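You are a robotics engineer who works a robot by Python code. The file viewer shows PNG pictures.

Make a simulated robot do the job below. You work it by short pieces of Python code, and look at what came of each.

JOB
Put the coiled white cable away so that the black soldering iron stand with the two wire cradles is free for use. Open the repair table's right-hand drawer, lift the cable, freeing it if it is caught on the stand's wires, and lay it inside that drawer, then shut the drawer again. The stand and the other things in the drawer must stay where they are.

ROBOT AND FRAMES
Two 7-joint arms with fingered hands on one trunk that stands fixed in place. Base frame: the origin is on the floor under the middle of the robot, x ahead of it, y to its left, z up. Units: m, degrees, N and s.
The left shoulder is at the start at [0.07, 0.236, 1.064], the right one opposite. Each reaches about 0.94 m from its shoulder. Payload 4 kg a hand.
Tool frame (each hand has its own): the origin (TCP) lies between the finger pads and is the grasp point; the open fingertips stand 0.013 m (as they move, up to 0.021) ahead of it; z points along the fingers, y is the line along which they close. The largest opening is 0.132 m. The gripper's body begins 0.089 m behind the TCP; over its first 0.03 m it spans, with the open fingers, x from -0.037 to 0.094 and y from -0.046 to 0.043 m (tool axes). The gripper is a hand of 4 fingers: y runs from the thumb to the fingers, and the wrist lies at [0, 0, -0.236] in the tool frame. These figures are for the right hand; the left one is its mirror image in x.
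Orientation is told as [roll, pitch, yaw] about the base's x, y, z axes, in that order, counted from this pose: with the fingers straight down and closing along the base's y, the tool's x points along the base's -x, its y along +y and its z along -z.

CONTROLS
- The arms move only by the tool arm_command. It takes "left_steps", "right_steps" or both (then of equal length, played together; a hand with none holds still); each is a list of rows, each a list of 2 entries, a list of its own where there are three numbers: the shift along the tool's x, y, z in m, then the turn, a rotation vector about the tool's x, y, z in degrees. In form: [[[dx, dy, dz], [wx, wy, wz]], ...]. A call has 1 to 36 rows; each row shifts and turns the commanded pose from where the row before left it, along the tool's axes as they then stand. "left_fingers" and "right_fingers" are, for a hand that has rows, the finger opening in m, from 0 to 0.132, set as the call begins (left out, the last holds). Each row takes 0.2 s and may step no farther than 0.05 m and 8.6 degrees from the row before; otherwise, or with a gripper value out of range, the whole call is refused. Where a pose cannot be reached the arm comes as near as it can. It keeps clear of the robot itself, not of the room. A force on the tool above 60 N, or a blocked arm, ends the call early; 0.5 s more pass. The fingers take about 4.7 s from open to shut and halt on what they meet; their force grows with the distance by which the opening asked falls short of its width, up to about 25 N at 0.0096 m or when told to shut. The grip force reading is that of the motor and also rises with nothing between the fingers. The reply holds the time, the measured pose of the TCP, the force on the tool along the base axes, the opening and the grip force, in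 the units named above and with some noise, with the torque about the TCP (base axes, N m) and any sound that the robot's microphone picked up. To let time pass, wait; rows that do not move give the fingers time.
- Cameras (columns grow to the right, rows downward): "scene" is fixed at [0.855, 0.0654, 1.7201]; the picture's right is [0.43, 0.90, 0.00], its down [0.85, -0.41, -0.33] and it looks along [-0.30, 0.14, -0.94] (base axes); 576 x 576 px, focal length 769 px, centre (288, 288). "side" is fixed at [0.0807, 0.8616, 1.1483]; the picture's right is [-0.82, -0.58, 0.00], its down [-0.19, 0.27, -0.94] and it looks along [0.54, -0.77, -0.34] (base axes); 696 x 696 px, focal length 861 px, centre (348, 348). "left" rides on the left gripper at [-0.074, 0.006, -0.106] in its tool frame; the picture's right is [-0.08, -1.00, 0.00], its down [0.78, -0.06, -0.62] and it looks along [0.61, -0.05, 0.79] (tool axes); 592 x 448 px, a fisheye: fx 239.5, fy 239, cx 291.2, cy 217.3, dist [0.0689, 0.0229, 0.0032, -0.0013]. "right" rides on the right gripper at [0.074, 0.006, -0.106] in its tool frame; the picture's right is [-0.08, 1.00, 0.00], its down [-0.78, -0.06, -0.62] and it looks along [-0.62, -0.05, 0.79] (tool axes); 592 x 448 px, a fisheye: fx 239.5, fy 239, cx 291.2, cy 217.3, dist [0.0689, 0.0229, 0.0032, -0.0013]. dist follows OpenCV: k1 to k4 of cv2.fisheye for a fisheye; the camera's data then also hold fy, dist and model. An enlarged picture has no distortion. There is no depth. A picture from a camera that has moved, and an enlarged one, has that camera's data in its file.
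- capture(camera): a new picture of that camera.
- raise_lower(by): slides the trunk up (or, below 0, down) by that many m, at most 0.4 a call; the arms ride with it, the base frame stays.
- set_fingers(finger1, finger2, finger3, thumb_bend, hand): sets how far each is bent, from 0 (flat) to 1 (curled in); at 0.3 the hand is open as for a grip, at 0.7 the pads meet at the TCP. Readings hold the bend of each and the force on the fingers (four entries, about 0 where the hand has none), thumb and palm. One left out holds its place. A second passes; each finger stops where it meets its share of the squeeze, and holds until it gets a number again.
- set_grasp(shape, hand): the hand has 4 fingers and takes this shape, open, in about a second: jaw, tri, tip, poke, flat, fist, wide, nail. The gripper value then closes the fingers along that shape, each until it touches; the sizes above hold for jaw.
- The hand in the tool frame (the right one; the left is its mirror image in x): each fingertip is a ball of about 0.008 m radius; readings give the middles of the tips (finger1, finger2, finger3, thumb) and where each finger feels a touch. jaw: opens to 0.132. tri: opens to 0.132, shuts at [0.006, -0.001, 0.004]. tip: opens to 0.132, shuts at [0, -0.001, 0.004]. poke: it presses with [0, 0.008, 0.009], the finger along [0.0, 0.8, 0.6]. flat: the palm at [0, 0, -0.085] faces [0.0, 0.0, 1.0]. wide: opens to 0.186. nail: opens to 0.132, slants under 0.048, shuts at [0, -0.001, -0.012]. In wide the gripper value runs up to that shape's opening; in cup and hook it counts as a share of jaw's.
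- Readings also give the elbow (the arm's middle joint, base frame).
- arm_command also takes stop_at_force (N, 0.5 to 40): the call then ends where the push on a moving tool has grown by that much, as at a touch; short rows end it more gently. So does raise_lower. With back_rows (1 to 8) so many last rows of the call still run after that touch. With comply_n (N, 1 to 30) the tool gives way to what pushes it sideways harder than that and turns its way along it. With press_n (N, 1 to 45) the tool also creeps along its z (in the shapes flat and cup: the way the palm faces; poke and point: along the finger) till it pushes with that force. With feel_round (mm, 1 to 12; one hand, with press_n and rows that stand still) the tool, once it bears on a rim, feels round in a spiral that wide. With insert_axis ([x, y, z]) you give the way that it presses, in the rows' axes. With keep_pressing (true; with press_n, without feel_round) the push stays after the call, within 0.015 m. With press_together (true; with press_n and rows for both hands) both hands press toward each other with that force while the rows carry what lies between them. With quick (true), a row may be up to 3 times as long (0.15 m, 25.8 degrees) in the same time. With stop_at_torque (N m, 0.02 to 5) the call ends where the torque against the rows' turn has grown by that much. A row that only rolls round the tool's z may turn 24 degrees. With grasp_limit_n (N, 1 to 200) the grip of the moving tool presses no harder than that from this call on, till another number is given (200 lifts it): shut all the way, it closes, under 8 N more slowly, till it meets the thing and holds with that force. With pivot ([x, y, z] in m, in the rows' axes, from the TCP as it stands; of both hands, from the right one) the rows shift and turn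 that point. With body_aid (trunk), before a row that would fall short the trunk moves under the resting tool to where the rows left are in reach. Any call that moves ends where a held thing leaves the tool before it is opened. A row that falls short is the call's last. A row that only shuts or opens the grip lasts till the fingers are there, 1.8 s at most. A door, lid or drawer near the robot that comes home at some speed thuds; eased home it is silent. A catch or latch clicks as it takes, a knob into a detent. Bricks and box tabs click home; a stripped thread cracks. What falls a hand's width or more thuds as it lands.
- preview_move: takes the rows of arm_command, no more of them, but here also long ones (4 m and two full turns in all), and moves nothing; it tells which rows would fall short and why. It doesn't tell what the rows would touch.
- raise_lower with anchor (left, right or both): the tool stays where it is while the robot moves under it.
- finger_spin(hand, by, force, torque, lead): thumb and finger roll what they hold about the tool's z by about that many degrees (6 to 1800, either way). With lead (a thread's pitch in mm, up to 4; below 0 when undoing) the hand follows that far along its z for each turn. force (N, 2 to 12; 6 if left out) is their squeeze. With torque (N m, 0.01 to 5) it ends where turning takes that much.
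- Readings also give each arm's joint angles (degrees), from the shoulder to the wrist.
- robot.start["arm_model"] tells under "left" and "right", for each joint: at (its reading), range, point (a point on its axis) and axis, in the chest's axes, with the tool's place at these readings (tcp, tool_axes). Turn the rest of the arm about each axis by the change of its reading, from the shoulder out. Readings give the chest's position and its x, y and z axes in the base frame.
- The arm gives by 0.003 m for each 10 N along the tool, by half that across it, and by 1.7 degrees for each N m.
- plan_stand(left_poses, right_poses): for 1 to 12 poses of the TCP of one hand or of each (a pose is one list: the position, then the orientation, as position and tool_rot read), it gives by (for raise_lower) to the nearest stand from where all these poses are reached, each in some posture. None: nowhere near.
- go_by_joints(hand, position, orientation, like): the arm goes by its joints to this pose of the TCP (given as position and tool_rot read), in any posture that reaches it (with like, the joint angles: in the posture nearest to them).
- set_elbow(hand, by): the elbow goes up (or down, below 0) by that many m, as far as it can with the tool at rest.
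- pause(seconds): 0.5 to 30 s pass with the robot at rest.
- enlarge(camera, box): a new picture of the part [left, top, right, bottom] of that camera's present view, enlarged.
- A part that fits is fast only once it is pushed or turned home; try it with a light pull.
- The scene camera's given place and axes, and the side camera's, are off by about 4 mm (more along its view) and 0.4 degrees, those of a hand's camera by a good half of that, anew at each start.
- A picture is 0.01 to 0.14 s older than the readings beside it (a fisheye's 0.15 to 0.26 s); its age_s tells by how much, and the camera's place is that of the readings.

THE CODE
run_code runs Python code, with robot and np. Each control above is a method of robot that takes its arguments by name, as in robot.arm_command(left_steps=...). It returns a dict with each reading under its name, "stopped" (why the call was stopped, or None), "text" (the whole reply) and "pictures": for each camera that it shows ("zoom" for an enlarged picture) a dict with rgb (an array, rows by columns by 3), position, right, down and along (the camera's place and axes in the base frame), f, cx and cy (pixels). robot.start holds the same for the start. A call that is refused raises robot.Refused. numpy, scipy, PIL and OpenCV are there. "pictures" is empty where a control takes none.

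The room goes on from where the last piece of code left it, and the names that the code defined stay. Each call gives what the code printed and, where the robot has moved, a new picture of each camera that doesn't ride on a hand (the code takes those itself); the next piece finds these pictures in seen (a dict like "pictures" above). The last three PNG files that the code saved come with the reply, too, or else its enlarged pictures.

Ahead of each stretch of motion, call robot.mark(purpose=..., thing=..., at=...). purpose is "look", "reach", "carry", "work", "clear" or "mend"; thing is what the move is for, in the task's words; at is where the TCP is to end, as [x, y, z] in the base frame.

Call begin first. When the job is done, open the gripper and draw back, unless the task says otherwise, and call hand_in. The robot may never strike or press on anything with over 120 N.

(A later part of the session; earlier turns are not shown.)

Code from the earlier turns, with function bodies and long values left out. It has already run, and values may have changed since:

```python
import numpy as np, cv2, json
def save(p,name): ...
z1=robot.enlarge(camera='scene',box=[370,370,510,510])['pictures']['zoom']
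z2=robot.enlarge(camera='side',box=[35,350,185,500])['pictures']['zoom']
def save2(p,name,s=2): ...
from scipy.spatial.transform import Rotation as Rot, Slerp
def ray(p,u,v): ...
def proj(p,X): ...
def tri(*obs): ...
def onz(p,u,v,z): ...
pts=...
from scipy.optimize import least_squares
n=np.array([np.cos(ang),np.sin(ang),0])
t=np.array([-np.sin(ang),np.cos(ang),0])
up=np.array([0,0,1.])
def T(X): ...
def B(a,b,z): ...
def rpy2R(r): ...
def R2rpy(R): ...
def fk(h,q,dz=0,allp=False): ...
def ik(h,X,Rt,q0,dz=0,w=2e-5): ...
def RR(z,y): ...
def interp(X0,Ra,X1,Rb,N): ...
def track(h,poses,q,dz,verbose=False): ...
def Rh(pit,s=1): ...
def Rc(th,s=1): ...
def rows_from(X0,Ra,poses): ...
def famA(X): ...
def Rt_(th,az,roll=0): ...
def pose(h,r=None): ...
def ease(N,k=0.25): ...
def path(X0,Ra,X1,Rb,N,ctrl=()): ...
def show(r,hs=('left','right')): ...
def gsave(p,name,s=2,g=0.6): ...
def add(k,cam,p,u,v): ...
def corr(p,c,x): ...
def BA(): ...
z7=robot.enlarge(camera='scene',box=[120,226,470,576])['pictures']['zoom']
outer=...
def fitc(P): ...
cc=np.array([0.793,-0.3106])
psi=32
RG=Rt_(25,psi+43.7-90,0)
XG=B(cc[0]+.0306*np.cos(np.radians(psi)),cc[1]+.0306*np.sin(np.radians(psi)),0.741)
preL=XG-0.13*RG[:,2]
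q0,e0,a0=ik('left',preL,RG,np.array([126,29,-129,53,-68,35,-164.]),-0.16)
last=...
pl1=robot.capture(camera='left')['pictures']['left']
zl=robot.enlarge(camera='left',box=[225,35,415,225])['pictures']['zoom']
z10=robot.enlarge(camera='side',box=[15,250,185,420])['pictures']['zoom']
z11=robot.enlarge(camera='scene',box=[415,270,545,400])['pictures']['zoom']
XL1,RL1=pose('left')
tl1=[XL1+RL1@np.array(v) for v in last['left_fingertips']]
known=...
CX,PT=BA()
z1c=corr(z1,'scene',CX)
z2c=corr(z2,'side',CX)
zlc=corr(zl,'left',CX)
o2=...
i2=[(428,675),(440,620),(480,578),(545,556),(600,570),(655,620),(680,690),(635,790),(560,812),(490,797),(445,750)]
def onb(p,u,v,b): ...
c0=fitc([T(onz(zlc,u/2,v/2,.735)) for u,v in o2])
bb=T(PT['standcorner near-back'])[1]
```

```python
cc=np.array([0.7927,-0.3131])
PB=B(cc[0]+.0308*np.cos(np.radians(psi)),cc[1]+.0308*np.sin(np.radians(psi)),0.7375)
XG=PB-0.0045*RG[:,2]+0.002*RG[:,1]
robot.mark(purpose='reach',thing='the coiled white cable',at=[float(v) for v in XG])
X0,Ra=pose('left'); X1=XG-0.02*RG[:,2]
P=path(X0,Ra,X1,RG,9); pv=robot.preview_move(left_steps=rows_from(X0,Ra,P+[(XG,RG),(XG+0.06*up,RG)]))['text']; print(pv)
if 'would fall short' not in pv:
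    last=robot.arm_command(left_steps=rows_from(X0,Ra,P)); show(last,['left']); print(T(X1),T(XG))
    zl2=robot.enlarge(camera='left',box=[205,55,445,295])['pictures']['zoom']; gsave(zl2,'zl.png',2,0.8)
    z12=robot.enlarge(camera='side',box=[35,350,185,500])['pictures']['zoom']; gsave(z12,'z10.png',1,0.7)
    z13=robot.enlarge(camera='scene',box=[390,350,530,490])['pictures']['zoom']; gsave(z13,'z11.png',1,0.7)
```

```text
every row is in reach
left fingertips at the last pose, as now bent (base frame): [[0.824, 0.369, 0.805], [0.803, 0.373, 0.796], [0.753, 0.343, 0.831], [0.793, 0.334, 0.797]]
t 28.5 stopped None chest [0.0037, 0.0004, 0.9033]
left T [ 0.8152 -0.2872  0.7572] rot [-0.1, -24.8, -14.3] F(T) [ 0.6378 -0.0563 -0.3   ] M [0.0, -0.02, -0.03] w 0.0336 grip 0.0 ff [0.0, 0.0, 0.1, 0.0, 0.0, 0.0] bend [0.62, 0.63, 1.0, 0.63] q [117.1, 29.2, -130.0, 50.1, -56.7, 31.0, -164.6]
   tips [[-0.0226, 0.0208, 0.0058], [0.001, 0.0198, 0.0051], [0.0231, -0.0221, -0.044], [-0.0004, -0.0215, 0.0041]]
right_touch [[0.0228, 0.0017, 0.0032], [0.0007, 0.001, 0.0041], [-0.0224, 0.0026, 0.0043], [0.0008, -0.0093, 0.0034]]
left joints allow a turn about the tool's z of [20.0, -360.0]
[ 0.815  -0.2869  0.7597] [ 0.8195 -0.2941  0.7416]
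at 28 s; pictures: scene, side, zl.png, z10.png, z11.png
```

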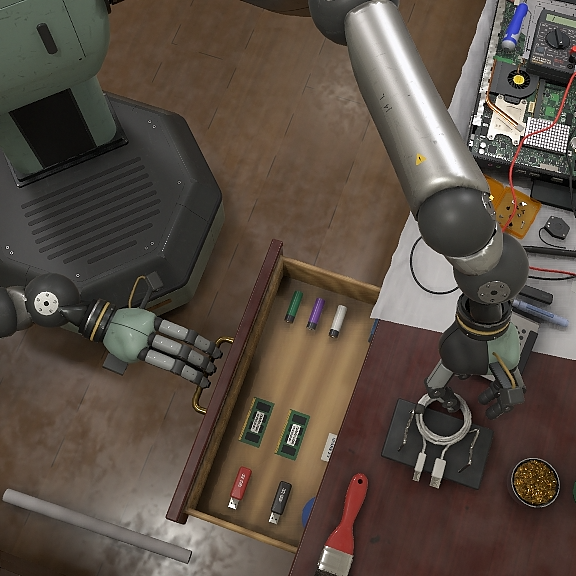

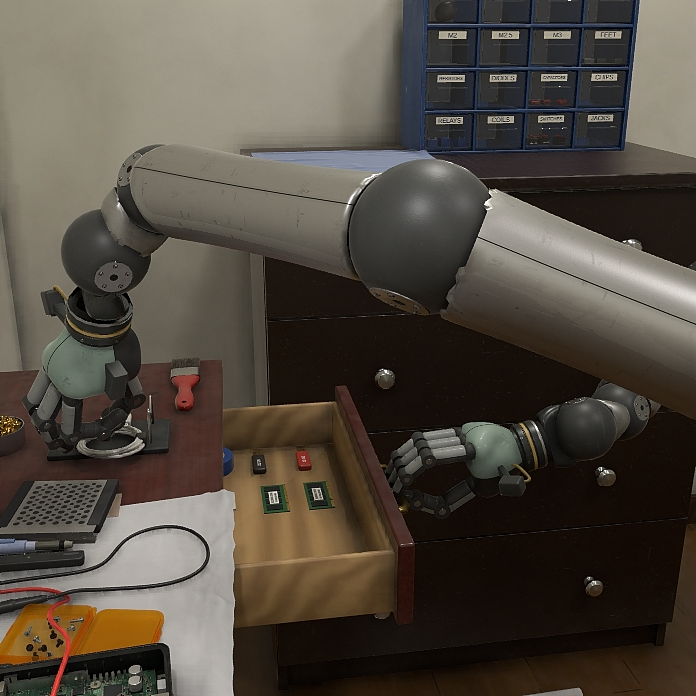

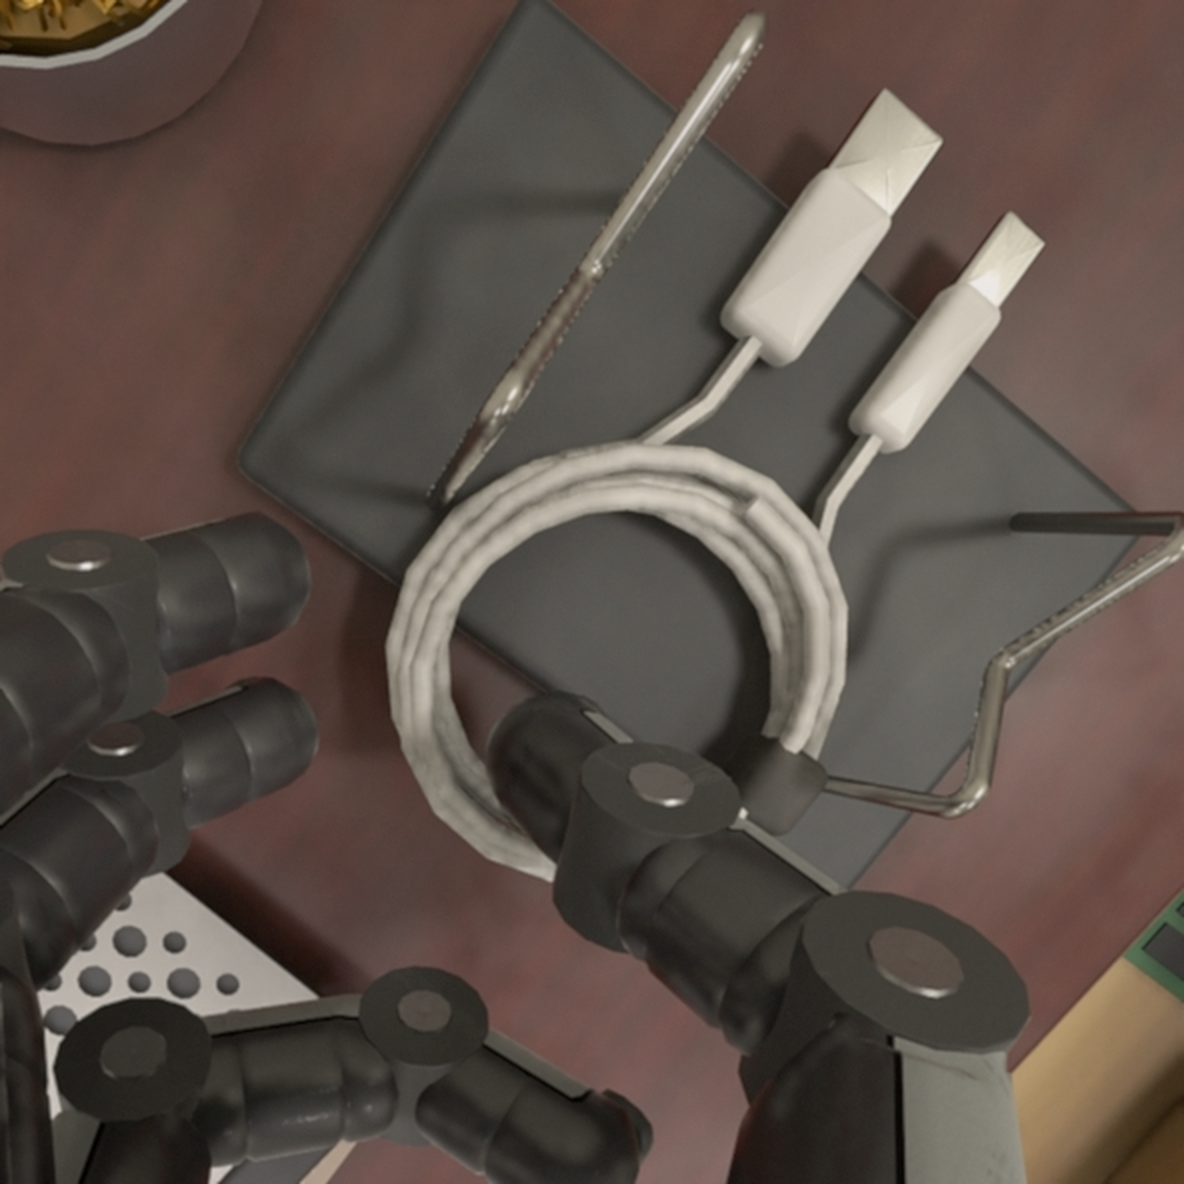

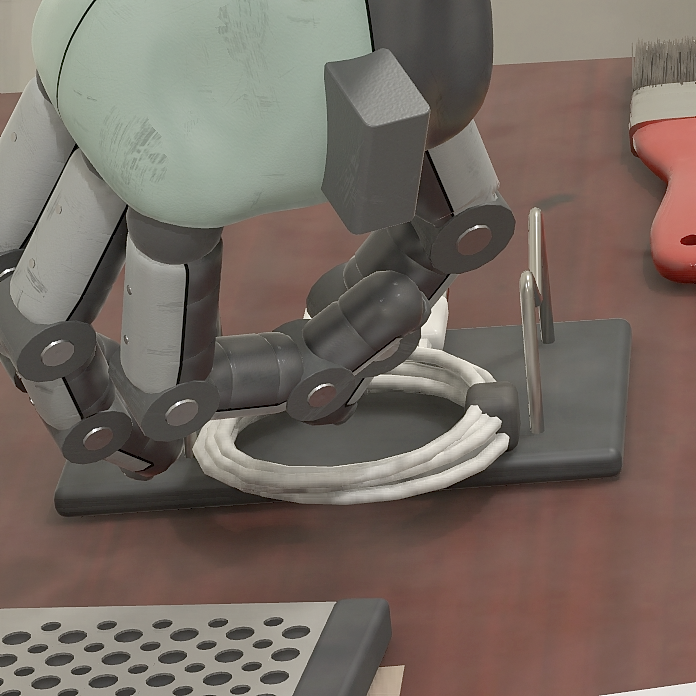

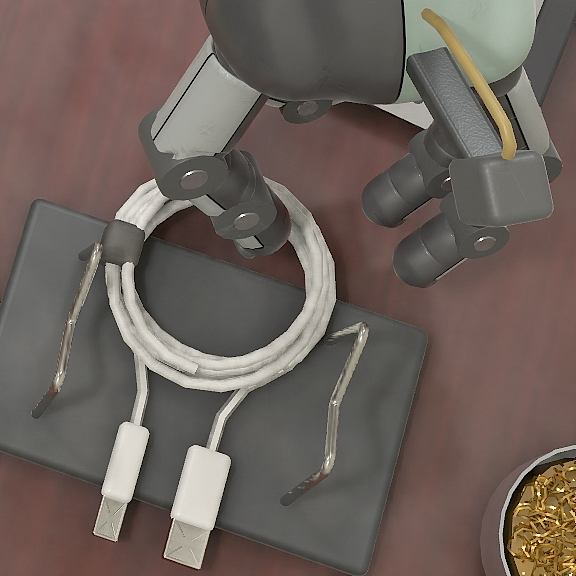

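```python
X0,Ra=pose('left'); tl2=[X0+Ra@np.array(v) for v in last['left_fingertips']]
zl2c=corr(zl2,'left',CX)
for k,uv in(('usbA tip',(914,114)),('usbC tip',(1027,226)),('cable end',(750,505)),('standcorner near-back',(240,463))): print(k,2*proj(zl2c,PT[k]),uv)
print('thumb',T(tl2[3]),T(onz(corr(z13,'scene',CX),262,228,tl2[3][2])),'f2',T(tl2[1]),T(tri((corr(z13,'scene',CX),388,201),(corr(z12,'side',CX),152,441))[0]))
XG2=XG-0.001*RG[:,1]
last=robot.arm_command(left_steps=rows_from(X0,Ra,interp(X0,Ra,XG2,Ra,6)),stop_at_force=2.5); show(last,['left']); print(T(XG2))
X0,Ra=pose('left'); print([T(X0+Ra@np.array(v)) for v in last['left_fingertips']])
zl3=robot.enlarge(camera='left',box=[205,55,445,295])['pictures']['zoom']; gsave(zl3,'zl.png',2,0.8)
z12=robot.enlarge(camera='side',box=[35,350,185,500])['pictures']['zoom']; gsave(z12,'z10.png',1,0.7)
z13=robot.enlarge(camera='scene',box=[390,350,530,490])['pictures']['zoom']; gsave(z13,'z11.png',1,0.7)
```

```text
usbA tip [916.5044 123.9715] (914, 114)
usbC tip [1030.9583  236.0342] (1027, 226)
cable end [752.4595 515.9985] (750, 505)
standcorner near-back [238.3319 475.4219] (240, 463)
thumb [ 0.7981 -0.3003  0.7537] [ 0.7982 -0.2972  0.7537] f2 [ 0.8327 -0.2778  0.7521] [ 0.8315 -0.2758  0.7548]
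t 30.5 stopped stopped in row 6 (left hand): the force on the tool changed by as much as was asked; the commanded pose now lies on the row's line, as far along as the tool got chest [0.0032, 0.0007, 0.9033]
left T [ 0.8186 -0.2933  0.744 ] rot [-0.1, -24.9, -14.2] F(T) [ 0.2956 -0.5591  0.3   ] M [-0.02, -0.01, 0.01] w 0.033 grip 0.5 ff [0.0, 0.0, 0.1, 0.1, 0.2, 0.0] bend [0.62, 0.63, 1.0, 0.63] q [115.1, 28.2, -130.0, 48.5, -55.3, 30.9, -164.2]
   tips [[-0.0226, 0.0208, 0.0058], [0.001, 0.0198, 0.0051], [0.0231, -0.0221, -0.044], [-0.0004, -0.0215, 0.0041]]
right_touch [[0.0218, 0.0005, 0.0034], [0.0, 0.0011, 0.0042], [-0.023, 0.0025, 0.003], [-0.0002, -0.0083, 0.003]]
left joints allow a turn about the tool's z of [20.0, -360.0]
stopped in row 6 (left hand) the force on the tool changed by as much as was asked; the commanded pose now lies on the row's line, as far along as the tool got
[ 0.8187 -0.2946  0.7416]
[array([ 0.8484, -0.3017,  0.7482]), array([ 0.836 , -0.2838,  0.7389]), array([ 0.7789, -0.2715,  0.7742]), array([ 0.8014, -0.3065,  0.7405])]
at 30 s; pictures: scene, side, zl.png, z10.png, z11.png
```

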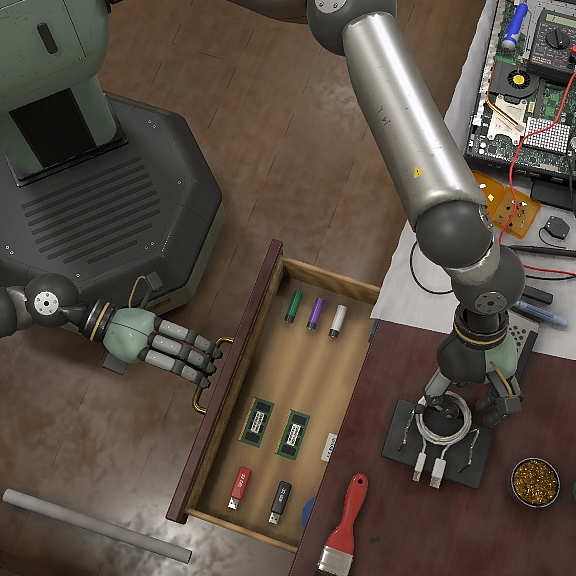

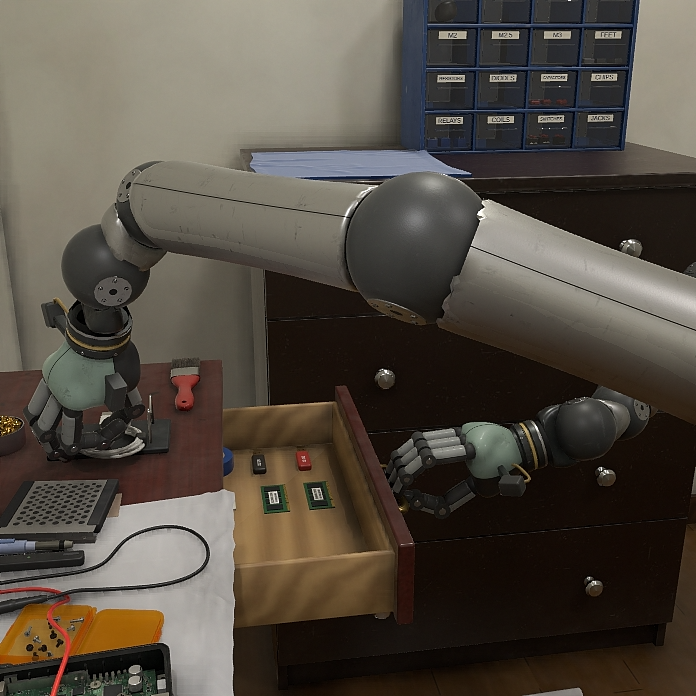

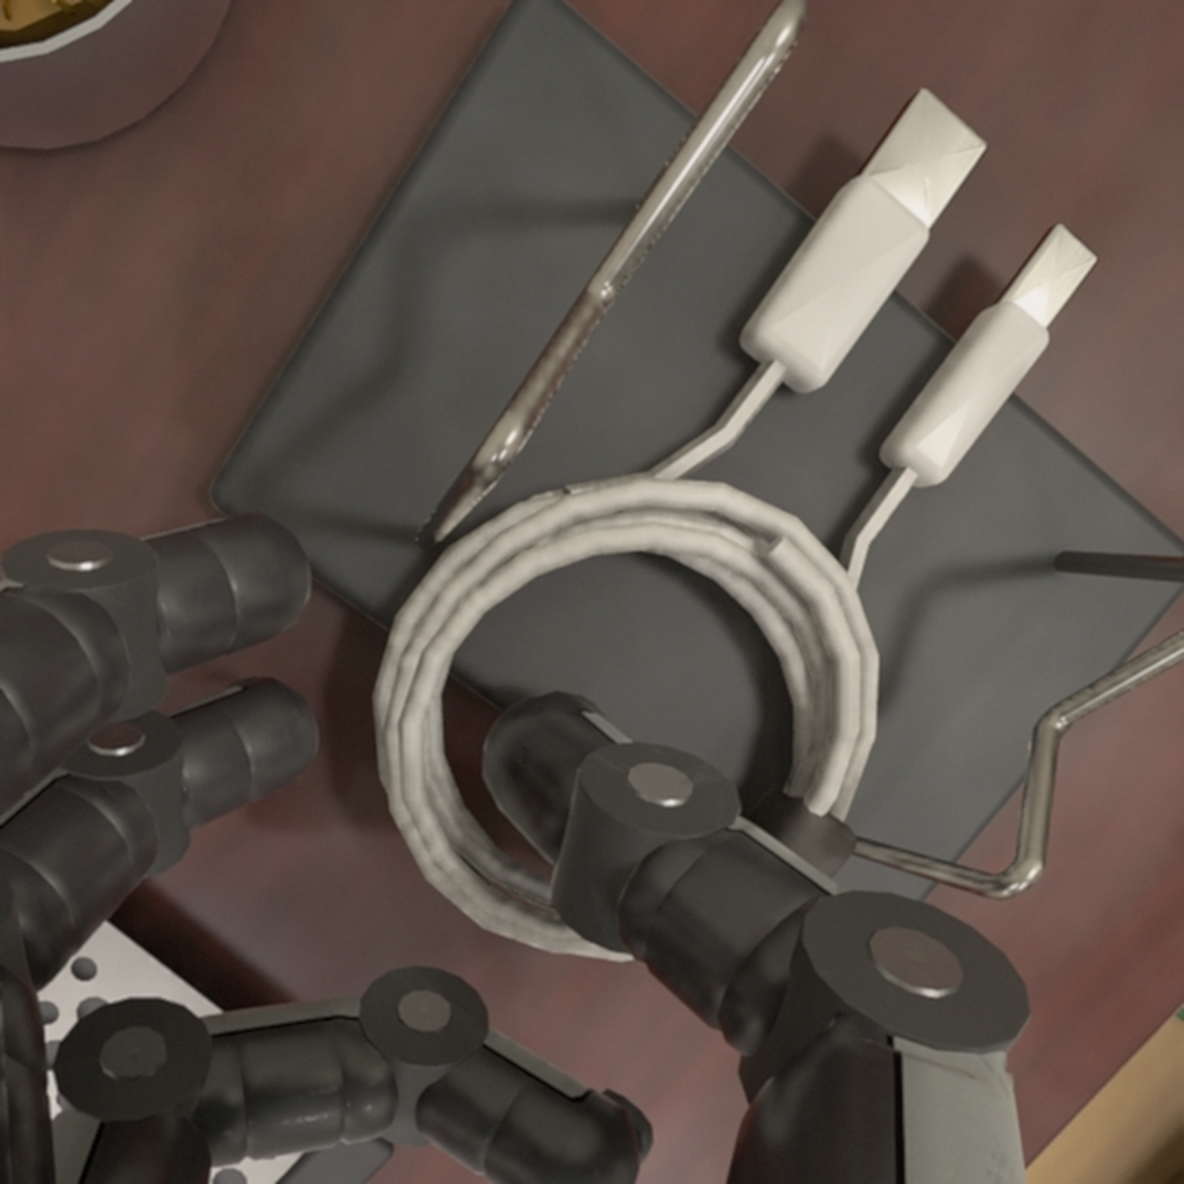

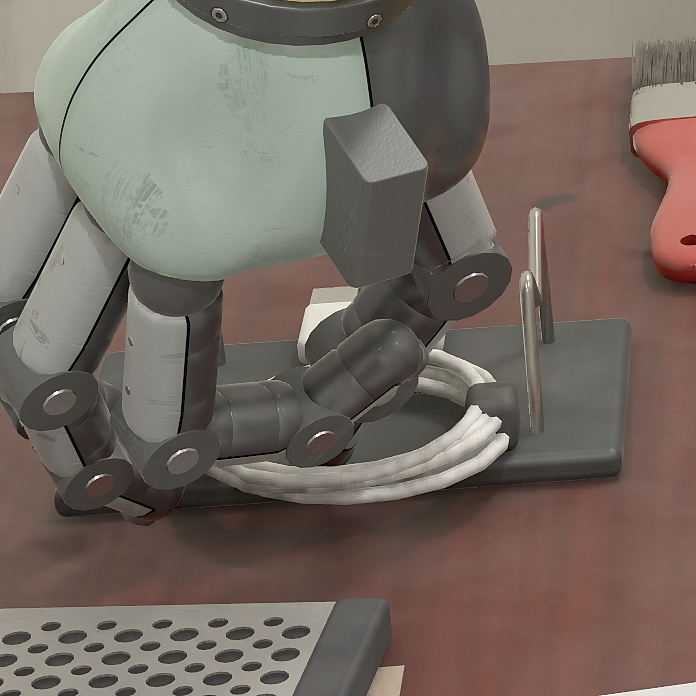

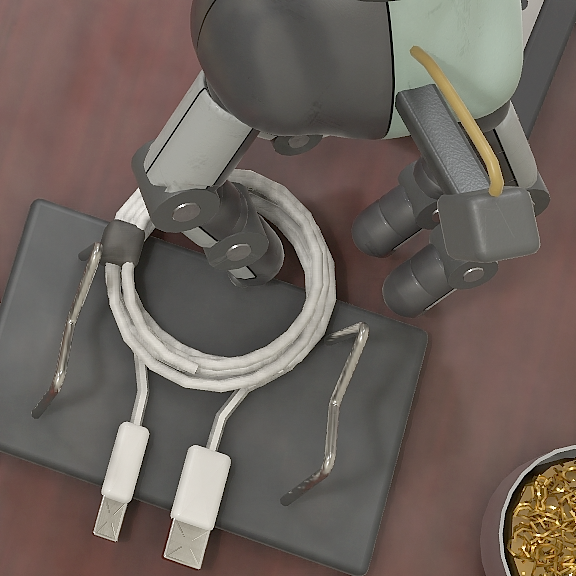

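```python
last=robot.set_fingers(finger2=0.72,thumb_bend=0.71,hand='left'); show(last,['left'])
def look3():
    a=robot.enlarge(camera='left',box=[205,55,445,295])['pictures']['zoom']; gsave(a,'zl.png',2,0.8)
    b=robot.enlarge(camera='side',box=[35,350,185,500])['pictures']['zoom']; gsave(b,'z10.png',1,0.7)
    c=robot.enlarge(camera='scene',box=[390,350,530,490])['pictures']['zoom']; gsave(c,'z11.png',1,0.7)
    return a,b,c
g1=look3()
```

```text
t 31.8 stopped None chest [0.0032, 0.0006, 0.9033]
left T [ 0.8195 -0.2935  0.7433] rot [-0.1, -24.9, -14.2] F(T) [ 0.641  -0.1976  0.    ] M [0.02, -0.02, 0.01] w 0.0206 grip 8.5 ff [0.0, 8.5, 0.1, 0.1, 8.7, 0.0] bend [0.62, 0.65, 1.0, 0.69] q [115.1, 28.0, -130.2, 48.1, -55.3, 31.1, -164.3]
   tips [[-0.0226, 0.0208, 0.0058], [0.0006, 0.016, 0.0071], [0.0231, -0.0221, -0.044], [0.0, -0.0058, -0.0005]]
left_mean force [-0.14, -0.02, 0.16]
left_touch [None, [0.0001, 0.0111, 0.0046], None, [-0.0001, 0.001, 0.0034]]
right_mean force [1.45, -1.35, 0.22]
right_touch [[0.0222, 0.0009, 0.0034], [0.0001, 0.0, 0.0045], [-0.0235, 0.0014, 0.0038], [-0.0002, -0.0095, 0.0027]]
at 32 s; pictures: scene, side, zl.png, z10.png, z11.png
```

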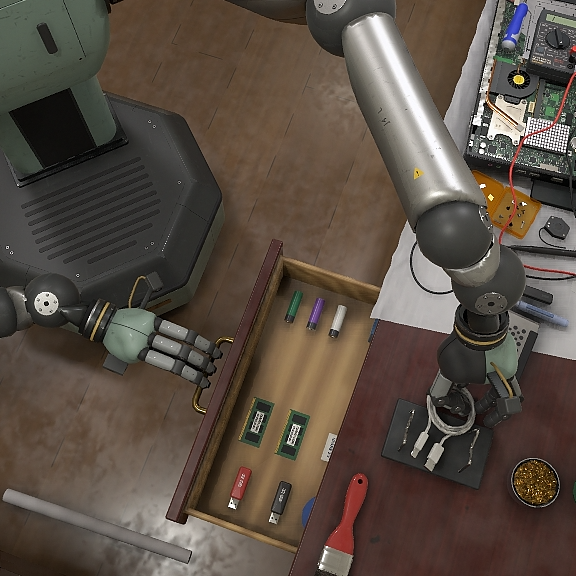

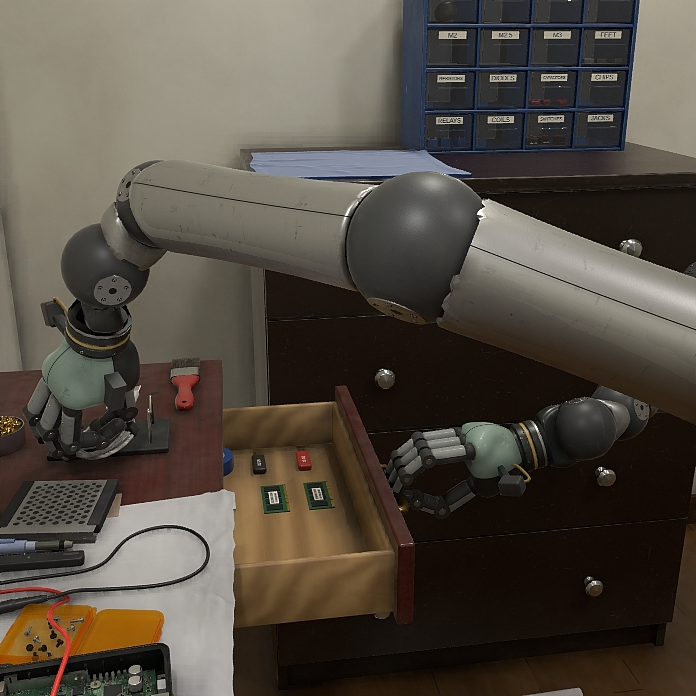

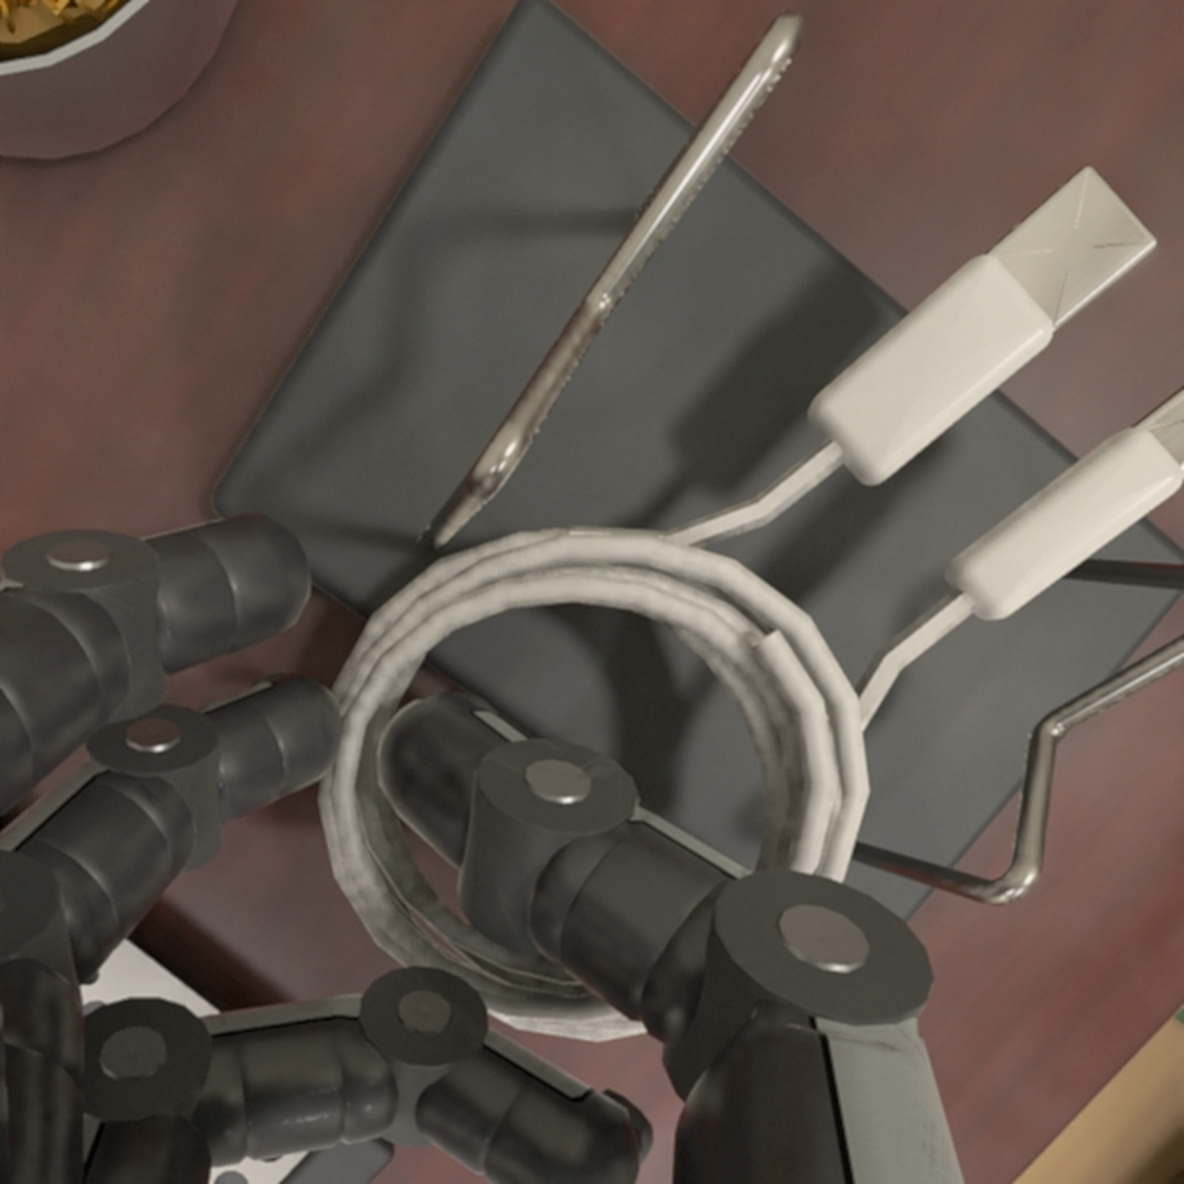

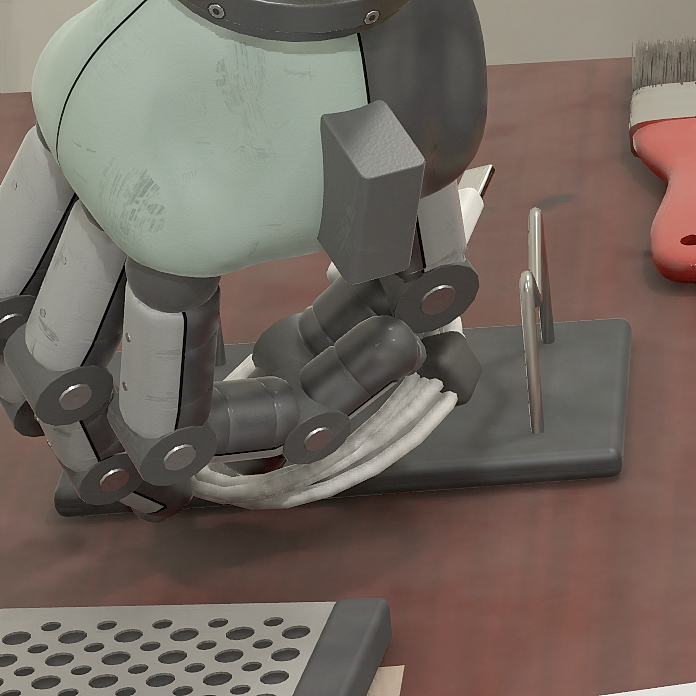

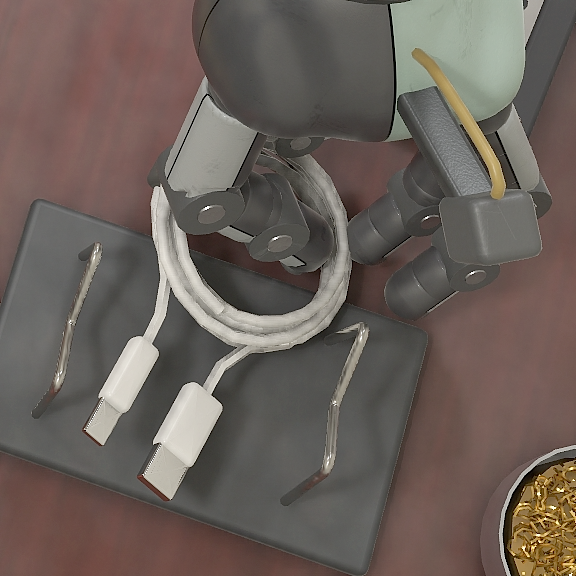

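```python
zl3c=corr(zl3,'left',CX); z13c=corr(z13,'scene',CX)
M={'A1':((922,88),.7364),'A2':((986,146),.7364),'C1':((1060,223),.7351),'C2':((1097,258),.7351),'end':((775,543),.7433),'Ak':((727,435),.7345),'Ck':((858,540),.7345),'As':((775,370),.7345),'Cs':((905,474),.734)}
MS={'A1':(199,567),'A2':(164,558),'C1':(117,540),'C2':(93,533),'end':(196,369),'Ak':(219,417),'Ck':(142,387),'As':(211,449),'Cs':(136,423)}
MP={}
for k,((u,v),z) in M.items():
    a=onz(zl3c,u/2,v/2,z); b=onz(z13c,*MS[k],z); MP[k]=(a+b)/2; print(k,T(a),T(b))
C0=B(*cc,0.7365)
def fitcable(ob,x0=None):
    def f(x):
        R=Rot.from_rotvec(x[3:]).as_matrix(); r=[]
        for p,k,u,v in ob:
            X=x[:3]+R@(MP[k]-C0); r.append((proj(p,X)-[u,v])*np.linalg.norm(X-p['position'])/p['f']*1000)
        return np.concatenate(r)
    s=least_squares(f,np.r_[C0,0,0,0] if x0 is None else x0); print('rms mm',np.sqrt(np.mean(s.fun**2))); return s.x[:3],Rot.from_rotvec(s.x[3:]).as_matrix()
La=corr(g1[0],'left',CX); Da=corr(g1[1],'side',CX); Sa=corr(g1[2],'scene',CX)
ob=[(La,k,u/2,v/2) for k,(u,v) in {'A1':(1088,167),'A2':(1157,241),'end':(768,637),'Ak':(762,512),'Ck':(890,660),'As':(835,455),'Cs':(966,604)}.items()]
ob+=[(Sa,k,u,v) for k,(u,v) in {'A1':(170,495),'A2':(140,474),'C1':(104,442),'C2':(83,428),'end':(222,322),'Ak':(220,365),'Ck':(162,308)}.items()]
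ob+=[(Da,'C2',491,165)]
Cc,Rcab=fitcable(ob); print(T(Cc),'normal',T(Rcab@up),'tilt',np.degrees(np.arccos((Rcab@up)[2])),'plug dir',T(Rcab@-t))
for k in MP: print(k,T(Cc+Rcab@(MP[k]-C0)))
Xh,Rh_=pose('left'); c_in=Rh_.T@(Cc-Xh); R_in=Rh_.T@Rcab
print('in tool: centre',c_in,'normal',R_in@up,'plugs',R_in@-t)
Rlev=R_in.T; print('tool axes when cable level, unturned:',[T(Rlev[:,i]) for i in range(3)])
```

```text
A1 [ 0.8142 -0.4009  0.7364] [ 0.8123 -0.3985  0.7364]
A2 [ 0.8029 -0.4013  0.7364] [ 0.8016 -0.3997  0.7364]
C1 [ 0.7882 -0.4017  0.7351] [ 0.7869 -0.3995  0.7351]
C2 [ 0.7811 -0.4017  0.7351] [ 0.7794 -0.4001  0.7351]
end [ 0.7946 -0.3456  0.7433] [ 0.7932 -0.3435  0.7433]
Ak [ 0.807  -0.355   0.7345] [ 0.8053 -0.3532  0.7345]
Ck [ 0.7825 -0.3556  0.7345] [ 0.7804 -0.3528  0.7345]
As [ 0.8071 -0.3653  0.7345] [ 0.8058 -0.3633  0.7345]
Cs [ 0.783  -0.3664  0.734 ] [ 0.782  -0.3638  0.734 ]
rms mm 2.3423337555766834
[ 0.7991 -0.3004  0.7487] normal [0.377  0.1303 0.917 ] tilt 23.51062877310345 plug dir [-0.2438 -0.9412  0.234 ]
A1 [ 0.7963 -0.3883  0.7622]
A2 [ 0.7863 -0.3856  0.766 ]
C1 [ 0.7726 -0.3813  0.7695]
C2 [ 0.766  -0.3793  0.772 ]
end [ 0.795  -0.3294  0.7619]
Ak [ 0.8003 -0.3434  0.7521]
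Ck [ 0.7782 -0.3358  0.7601]
As [ 0.7981 -0.3531  0.7544]
Cs [ 0.7763 -0.3465  0.7619]
in tool: centre [ 0.0023 -0.021  -0.007 ] normal [-0.4677  0.3872 -0.7945] plugs [-0.7042 -0.7065  0.0702]
tool axes when cable level, unturned: [array([-0.5342,  0.7042, -0.4677]), array([0.5923, 0.7065, 0.3872]), array([ 0.6032, -0.0702, -0.7945])]
at 32 s; pictures: none, as the robot has not moved
```

```python
for p,k,u,v in ob: print(k,np.round(proj(p,Cc+Rcab@(MP[k]-C0))-[u,v],1))
g2=look3()
```

```text
A1 [ 9.6 10.2]
A2 [11.8  9.5]
end [-6.4  5.3]
Ak [1.9 7.1]
Ck [-1.5 13.1]
As [2.4 6.6]
Cs [0.8 9.8]
A1 [ 3.5 11.4]
A2 [ 6.1 10.1]
C1 [ 4.3 10. ]
C2 [7.3 8.7]
end [ 4.9 -3.8]
Ak [3.9 7.8]
Ck [ 4.3 11.2]
C2 [-8.8 13.6]
at 32 s; pictures: zl.png, z10.png, z11.png
```

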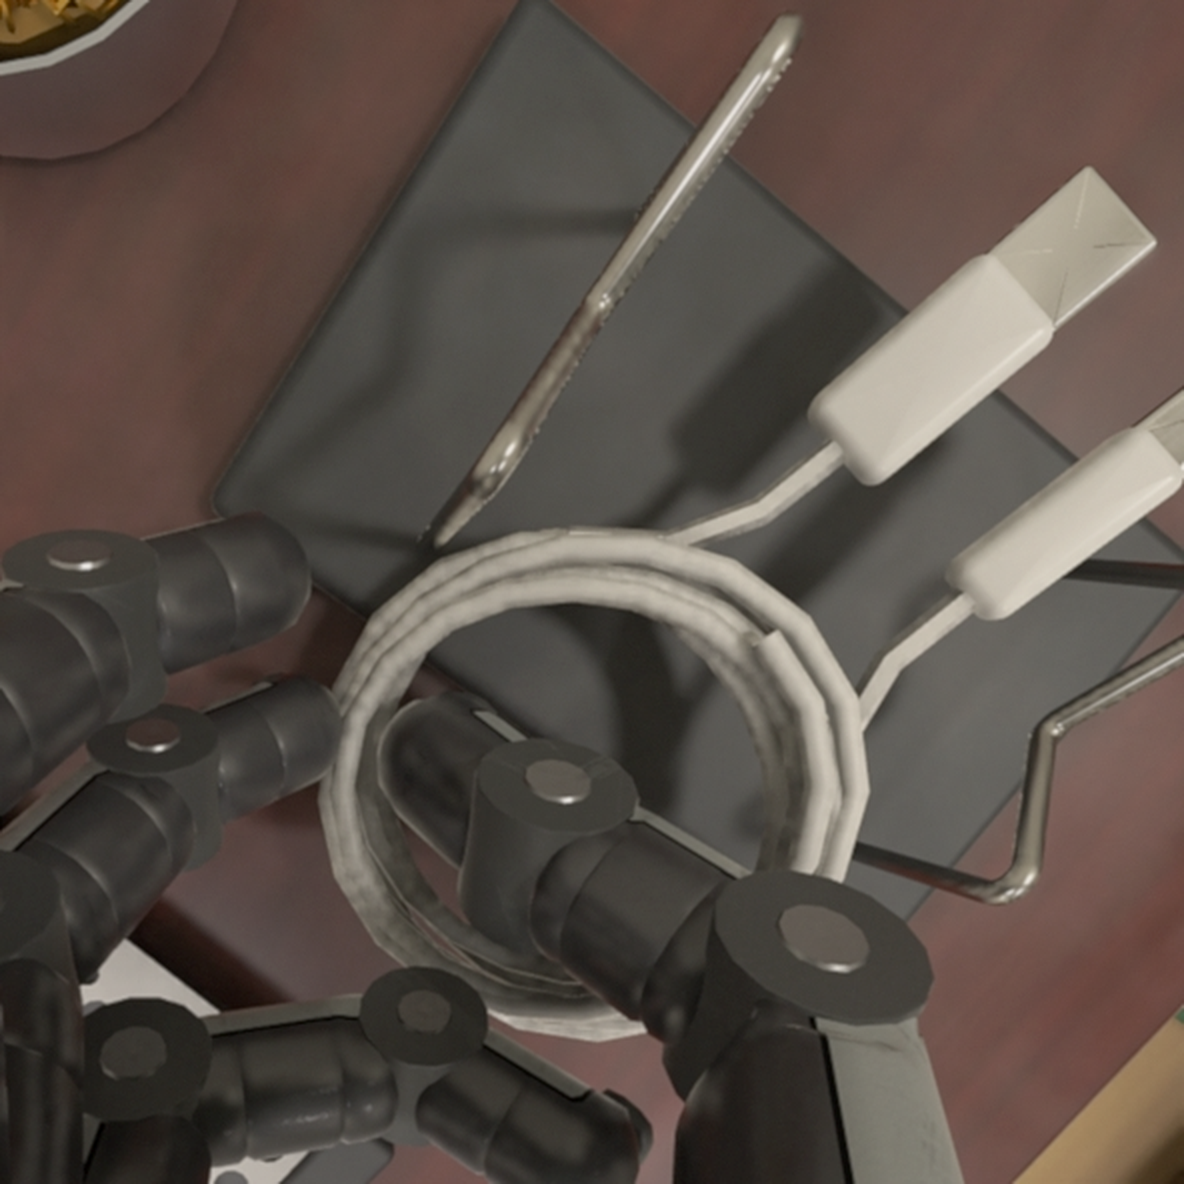

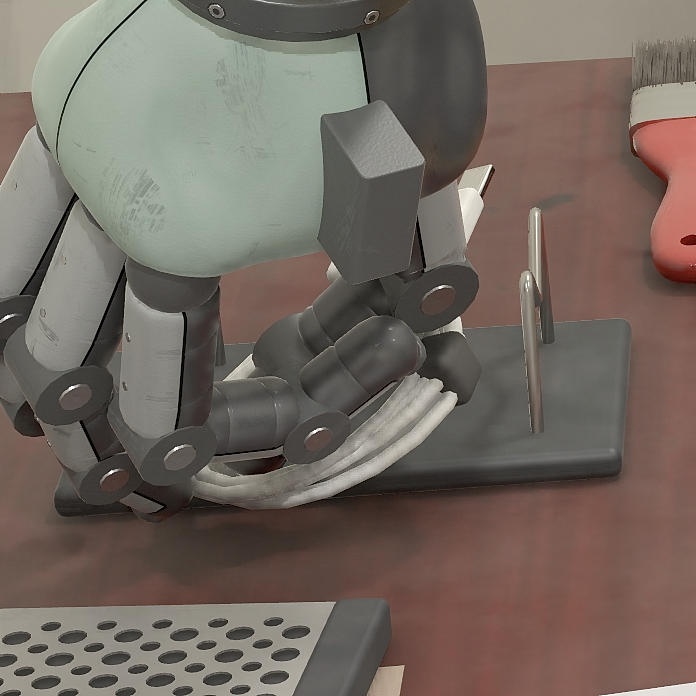

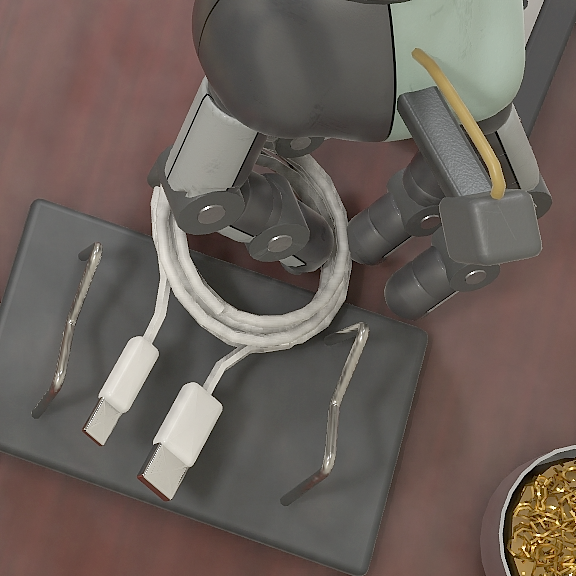

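```python
z7c=corr(z7,'scene',CX)
BAT=[(T(onz(z7c,a[0]/2,a[1]/2,.619)),T(onz(z7c,b[0]/2,b[1]/2,.619))) for a,b in(((556,318),(590,218)),((628,343),(662,242)),((702,368),(735,265)))]
BAT.append((BAT[2][0]+[0.058,0.012,0],BAT[2][1]+[0.058,0.012,0])); print(BAT)
def seg(a,b,r,k=4): return [np.r_[np.array(a)+(np.array(b)-np.array(a))*s,r] for s in np.linspace(0,1,k)]
def handsph(op=0):
    Sx=[]
    def fing(x,base,pip,dip,tip): return seg([x,*base],[x,*pip],.011)+seg([x,*pip],[x,*dip],.0105)+seg([x,*dip],[x,*tip],.009,3)
    Sx+=fing(-.023,(.03,-.088),(.055,-.042),(.04,-.008),(.021,.006))
    Sx+=fing(0,(.03,-.088),(.052+op/2,-.040),(.035+op,-.006),(.016+op,.007))
    Sx+=fing(.023,(.03,-.088),(.028,-.034),(-.005,-.031),(-.022,-.044))
    Sx+=fing(0,(-.025,-.088),(-.044-op/2,-.04),(-.024-op,-.014),(-.006-op,0))
    for x in(-.02,0,.02):
        for y in(-.025,0,.025):
            for z in(-.103,-.125): Sx.append(np.r_[x,y,z,.02])
    Sx+=seg([.042,0,-.105],[.042,0,-.13],.014,3)+[np.r_[-.078,.006,-.11,.02]]+seg([0,0,-.15],[0,0,-.236],.038)
    return np.array(Sx)
CABL=np.array([np.r_[B(.0308*np.cos(a),.0308*np.sin(a),0),.006] for a in np.linspace(0,2*np.pi,24,endpoint=False)]+[np.r_[MP[k]-C0,.003] for k in('A1','A2','C1','C2')]+[np.r_[MP[k]-C0-0.006*t,.007] for k in('As','Cs')])
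def sdbox(P,lo,hi):
    q=np.maximum(np.array(lo)-P,P-np.array(hi)); return np.linalg.norm(np.maximum(q,0),axis=1)+np.minimum(q.max(1),0)
TM=np.array([n,t,up])
def clear(X,R,op=0):
    Hs=handsph(op); out={}
    Pc=(X+R@c_in)+CABL[:,:3]@(R@R_in).T; Ph=X+Hs[:,:3]@R.T
    for nm,P,r in(('h',Ph@TM.T,Hs[:,3]),('c',Pc@TM.T,CABL[:,3])):
        d={'top':sdbox(P,[.673,-.6,.69],[1.1,.5,.722]),'cloth':sdbox(P,[.66,-.214,.715],[1.1,.5,.724]),'front':np.minimum(sdbox(P,[.495,-.55,.59],[.514,-.14,.691]),sdbox(P,[.5,-.55,.59],[.523,-.14,.673])),
           'bat':np.min([sdbox(P,[a[0]-.008,a[1]-.001,.6],[a[0]+.008,b[1],.627]) for a,b in BAT],axis=0),'ram':sdbox(P,[.543,-.42,.6],[.631,-.3495,.622]),'label':sdbox(P,[.664,-.42,.6],[.72,-.361,.622]),'floor':P[:,2]-.612,
           'wires':np.minimum(sdbox(P,[.829,-.372,.72],[.834,-.319,.786]),sdbox(P,[.749,-.374,.72],[.754,-.32,.771]))}
        for k,v in d.items(): out[nm+'_'+k]=round(float((v-r).min()),4)
    return out
def placepose(a,b,z,ph,ta=0,tb=0):
    Rc_=Rot.from_rotvec(np.radians(ta)*n+np.radians(tb)*t).as_matrix()@Rot.from_euler('z',ph,degrees=True).as_matrix()
    R=Rc_@R_in.T; return B(a,b,z)-R@c_in,R
qn=np.array(last['left_joint angles'])
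for ph in(65,75,85):
    for ta in(0,-8,-15):
        Xp,Rp=placepose(0.605,-0.288,0.621,ph,ta)
        q,w,e=track('left',interp(Xh,Rh_,Xh+0.06*up,Rh_,1)+interp(Xh+0.06*up,Rh_,Xp+0.11*up-0.03*n,Rp,8)+interp(Xp+0.11*up-0.03*n,Rp,Xp,Rp,3),qn,-0.16)
        print(ph,ta,'z',T(Rp[:,2]),np.round(q),w,{k:v for k,v in clear(Xp,Rp,0.008).items() if v<0.025})
```

```text
[(array([ 0.5511, -0.2305,  0.619 ]), array([ 0.5489, -0.1801,  0.619 ])), (array([ 0.5858, -0.2301,  0.619 ]), array([ 0.5838, -0.1793,  0.619 ])), (array([ 0.621 , -0.2293,  0.619 ]), array([ 0.6188, -0.1779,  0.619 ])), (array([ 0.679 , -0.2173,  0.619 ]), array([ 0.6768, -0.1659,  0.619 ]))]
65 0 z [ 0.3185  0.517  -0.7945] [ 109.   -7. -147.   59.  -84.   32.  -68.] [0.0071 5.1507] {'h_front': 0.0012, 'h_bat': 0.0028, 'h_ram': 0.0163, 'h_floor': -0.0018, 'c_bat': 0.0215, 'c_ram': 0.0248, 'c_label': 0.0216, 'c_floor': -0.0005}
65 -8 z [ 0.3185  0.4014 -0.8588] [ 112.   -5. -147.   66.  -77.   32.  -61.] [0.     0.0029] {'h_front': 0.0034, 'h_bat': -0.0028, 'h_ram': 0.0217, 'h_floor': -0.0031, 'c_bat': 0.0218, 'c_label': 0.0223, 'c_floor': -0.0013}
65 -15 z [ 0.3185  0.2937 -0.9013] [ 114.    4. -138.   74.  -76.   22.  -55.] [0.     0.0029] {'h_front': 0.0042, 'h_bat': -0.0064, 'h_floor': -0.0046, 'c_bat': 0.0226, 'c_label': 0.0248, 'c_floor': -0.0049}
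75 0 z [ 0.2239  0.5644 -0.7945] [ 109.   -7. -147.   58.  -84.   36.  -62.] [0.0125 8.6236] {'h_front': 0.0085, 'h_bat': 0.0054, 'h_ram': 0.0171, 'h_floor': -0.0018, 'c_bat': 0.0214, 'c_ram': 0.0247, 'c_floor': -0.0005}
75 -8 z [ 0.2239  0.4484 -0.8654] [ 108.   -6. -147.   55.  -84.   38.  -62.] [0.0035 2.3624] {'h_front': 0.0118, 'h_bat': 0.0008, 'h_ram': 0.0224, 'h_floor': -0.0031, 'c_bat': 0.0217, 'c_floor': -0.0013}
75 -15 z [ 0.2239  0.3396 -0.9135] [ 113.    1. -143.   67.  -76.   32.  -52.] [0.     0.0029] {'h_front': 0.0129, 'h_bat': -0.003, 'h_floor': -0.0043, 'c_bat': 0.0224, 'c_floor': -0.005}
85 0 z [ 0.1225  0.5947 -0.7945] [ 109.   -6. -147.   57.  -84.   40.  -55.] [ 0.0176 11.5783] {'h_front': 0.0161, 'h_bat': 0.0071, 'h_ram': 0.0189, 'h_floor': -0.0018, 'c_bat': 0.0213, 'c_ram': 0.0248, 'c_floor': -0.0005}
85 -8 z [ 0.1225  0.4784 -0.8696] [ 108.   -5. -147.   53.  -84.   42.  -56.] [0.0083 5.3322] {'h_front': 0.0166, 'h_bat': 0.0014, 'h_ram': 0.0238, 'h_floor': -0.0031, 'c_bat': 0.0216, 'c_floor': -0.0013}
85 -15 z [ 0.1225  0.3688 -0.9214] [ 111.   -2. -147.   59.  -77.   42.  -50.] [0.     0.0029] {'h_front': 0.0167, 'h_bat': -0.0011, 'h_floor': -0.0042, 'c_bat': 0.0223, 'c_floor': -0.0049}
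at 32 s; pictures: none, as the robot has not moved
```

```python
for z in(.75,.73,.71,.695,.68,.665,.65,.635,.624):
    res=[]
    for ph,ta,tb in((70,-10,0),(70,-10,8)):
        best=None
        for a in np.arange(.56,.625,.003):
            c=clear(*placepose(a,-.297,z,ph,ta,tb)); m=min(v for k,v in c.items() if k.split('_')[1] in('top','front','cloth'))
            if best is None or m>best[0]: best=(m,round(float(a),3))
        Xp,Rp=placepose(best[1],-.297,z,ph,ta,tb); q,e,_=ik('left',Xp,Rp,np.array([112,-2,-143,66,-77,32,-58.]),-0.16)
        res.append((best,round(float(e),4),np.round(q)[[2,4]]))
    print(z,res)
print(clear(*placepose(.608,-.297,.624,70,-10),0.008))
```

```text
0.75 [((0.0355, 0.56), 0.0, array([-147.,  -84.])), ((0.0277, 0.56), 0.0024, array([-147.,  -84.]))]
0.73 [((0.0234, 0.56), 0.0, array([-144.,  -84.])), ((0.0223, 0.56), 0.0009, array([-147.,  -84.]))]
0.71 [((0.0186, 0.563), 0.0, array([-143.,  -84.])), ((0.0213, 0.56), 0.0, array([-146.,  -84.]))]
0.695 [((0.0156, 0.566), 0.0, array([-142.,  -84.])), ((0.0169, 0.566), 0.0, array([-145.,  -84.]))]
0.68 [((0.0097, 0.575), 0.0, array([-142.,  -84.])), ((0.0179, 0.578), 0.0, array([-146.,  -84.]))]
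0.665 [((0.0162, 0.59), 0.0, array([-144.,  -82.])), ((0.027, 0.596), 0.0003, array([-147.,  -84.]))]
0.65 [((0.0311, 0.614), 0.0, array([-147.,  -81.])), ((0.0352, 0.611), 0.001, array([-147.,  -84.]))]
0.635 [((0.0288, 0.623), 0.0, array([-147.,  -81.])), ((0.0245, 0.605), 0.0, array([-147.,  -84.]))]
0.624 [((0.0212, 0.62), 0.0, array([-147.,  -80.])), ((0.0175, 0.602), 0.0, array([-147.,  -82.]))]
{'h_top': 0.0296, 'h_cloth': 0.0634, 'h_front': 0.0112, 'h_bat': 0.0057, 'h_ram': 0.0196, 'h_label': 0.0524, 'h_floor': -0.0005, 'h_wires': 0.0982, 'c_top': 0.0571, 'c_cloth': 0.1109, 'c_front': 0.0483, 'c_bat': 0.0306, 'c_ram': 0.0175, 'c_label': 0.021, 'c_floor': 0.0007, 'c_wires': 0.1049}
at 32 s; pictures: none, as the robot has not moved
```

```python
XP,RP=placepose(.608,-.297,.624,68,-10)
robot.mark(purpose='carry',thing='the coiled white cable',at=[float(v) for v in XP])
X0,Ra=pose('left'); X1=X0+0.066*up-0.004*n+0.008*t
P=path(X0,Ra,X1,Ra,8); print([clear(*p)['c_wires'] for p in P])
X2,R2=placepose(.563,-.297,.76,68,-12)
pv=robot.preview_move(left_steps=rows_from(X0,Ra,P+interp(X1,Ra,X2,R2,12)+[placepose(.574,-.297,.68,68,-12),(XP,RP)]))['text']; print(pv)
last=robot.arm_command(left_steps=rows_from(X0,Ra,P)); show(last,['left'])
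a=robot.enlarge(camera='left',box=[205,55,445,295])['pictures']['zoom']; gsave(a,'zl.png',2,0.8)
b=robot.enlarge(camera='side',box=[25,310,205,490])['pictures']['zoom']; gsave(b,'z10.png',1,0.7)
g3=(a,b)
```

```text
[0.0, 0.001, 0.0021, 0.0034, 0.0046, 0.0084, 0.0154, 0.0189]
every row is in reach
left fingertips at the last pose, as now bent (base frame): [[0.615, 0.246, 0.634], [0.61, 0.226, 0.622], [0.638, 0.17, 0.648], [0.63, 0.215, 0.623]]
t 33.8 stopped None chest [0.0038, 0.0006, 0.9039]
left T [ 0.8132 -0.2861  0.8104] rot [-0.1, -24.9, -14.2] F(T) [ 0.0627  0.3551 -0.9   ] M [0.04, 0.02, -0.03] w 0.0207 grip 8.3 ff [0.1, 8.7, 0.0, 0.0, 8.7, 0.1] bend [0.62, 0.65, 1.0, 0.69] q [120.9, 25.5, -133.3, 44.6, -60.1, 37.6, -166.6]
   tips [[-0.0226, 0.0208, 0.0058], [0.0006, 0.016, 0.0071], [0.0231, -0.0221, -0.044], [0.0005, -0.005, -0.001]]
left_touch [None, [-0.0003, 0.0107, 0.0049], None, [0.0, 0.0005, 0.002]]
right_touch [[0.0227, 0.0013, 0.0031], [0.0007, 0.0005, 0.0045], [-0.0237, 0.0019, 0.0046], [-0.0003, -0.0087, 0.0035]]
left joints allow a turn about the tool's z of [10.0, -360.0]
at 34 s; pictures: scene, side, zl.png, z10.png
```

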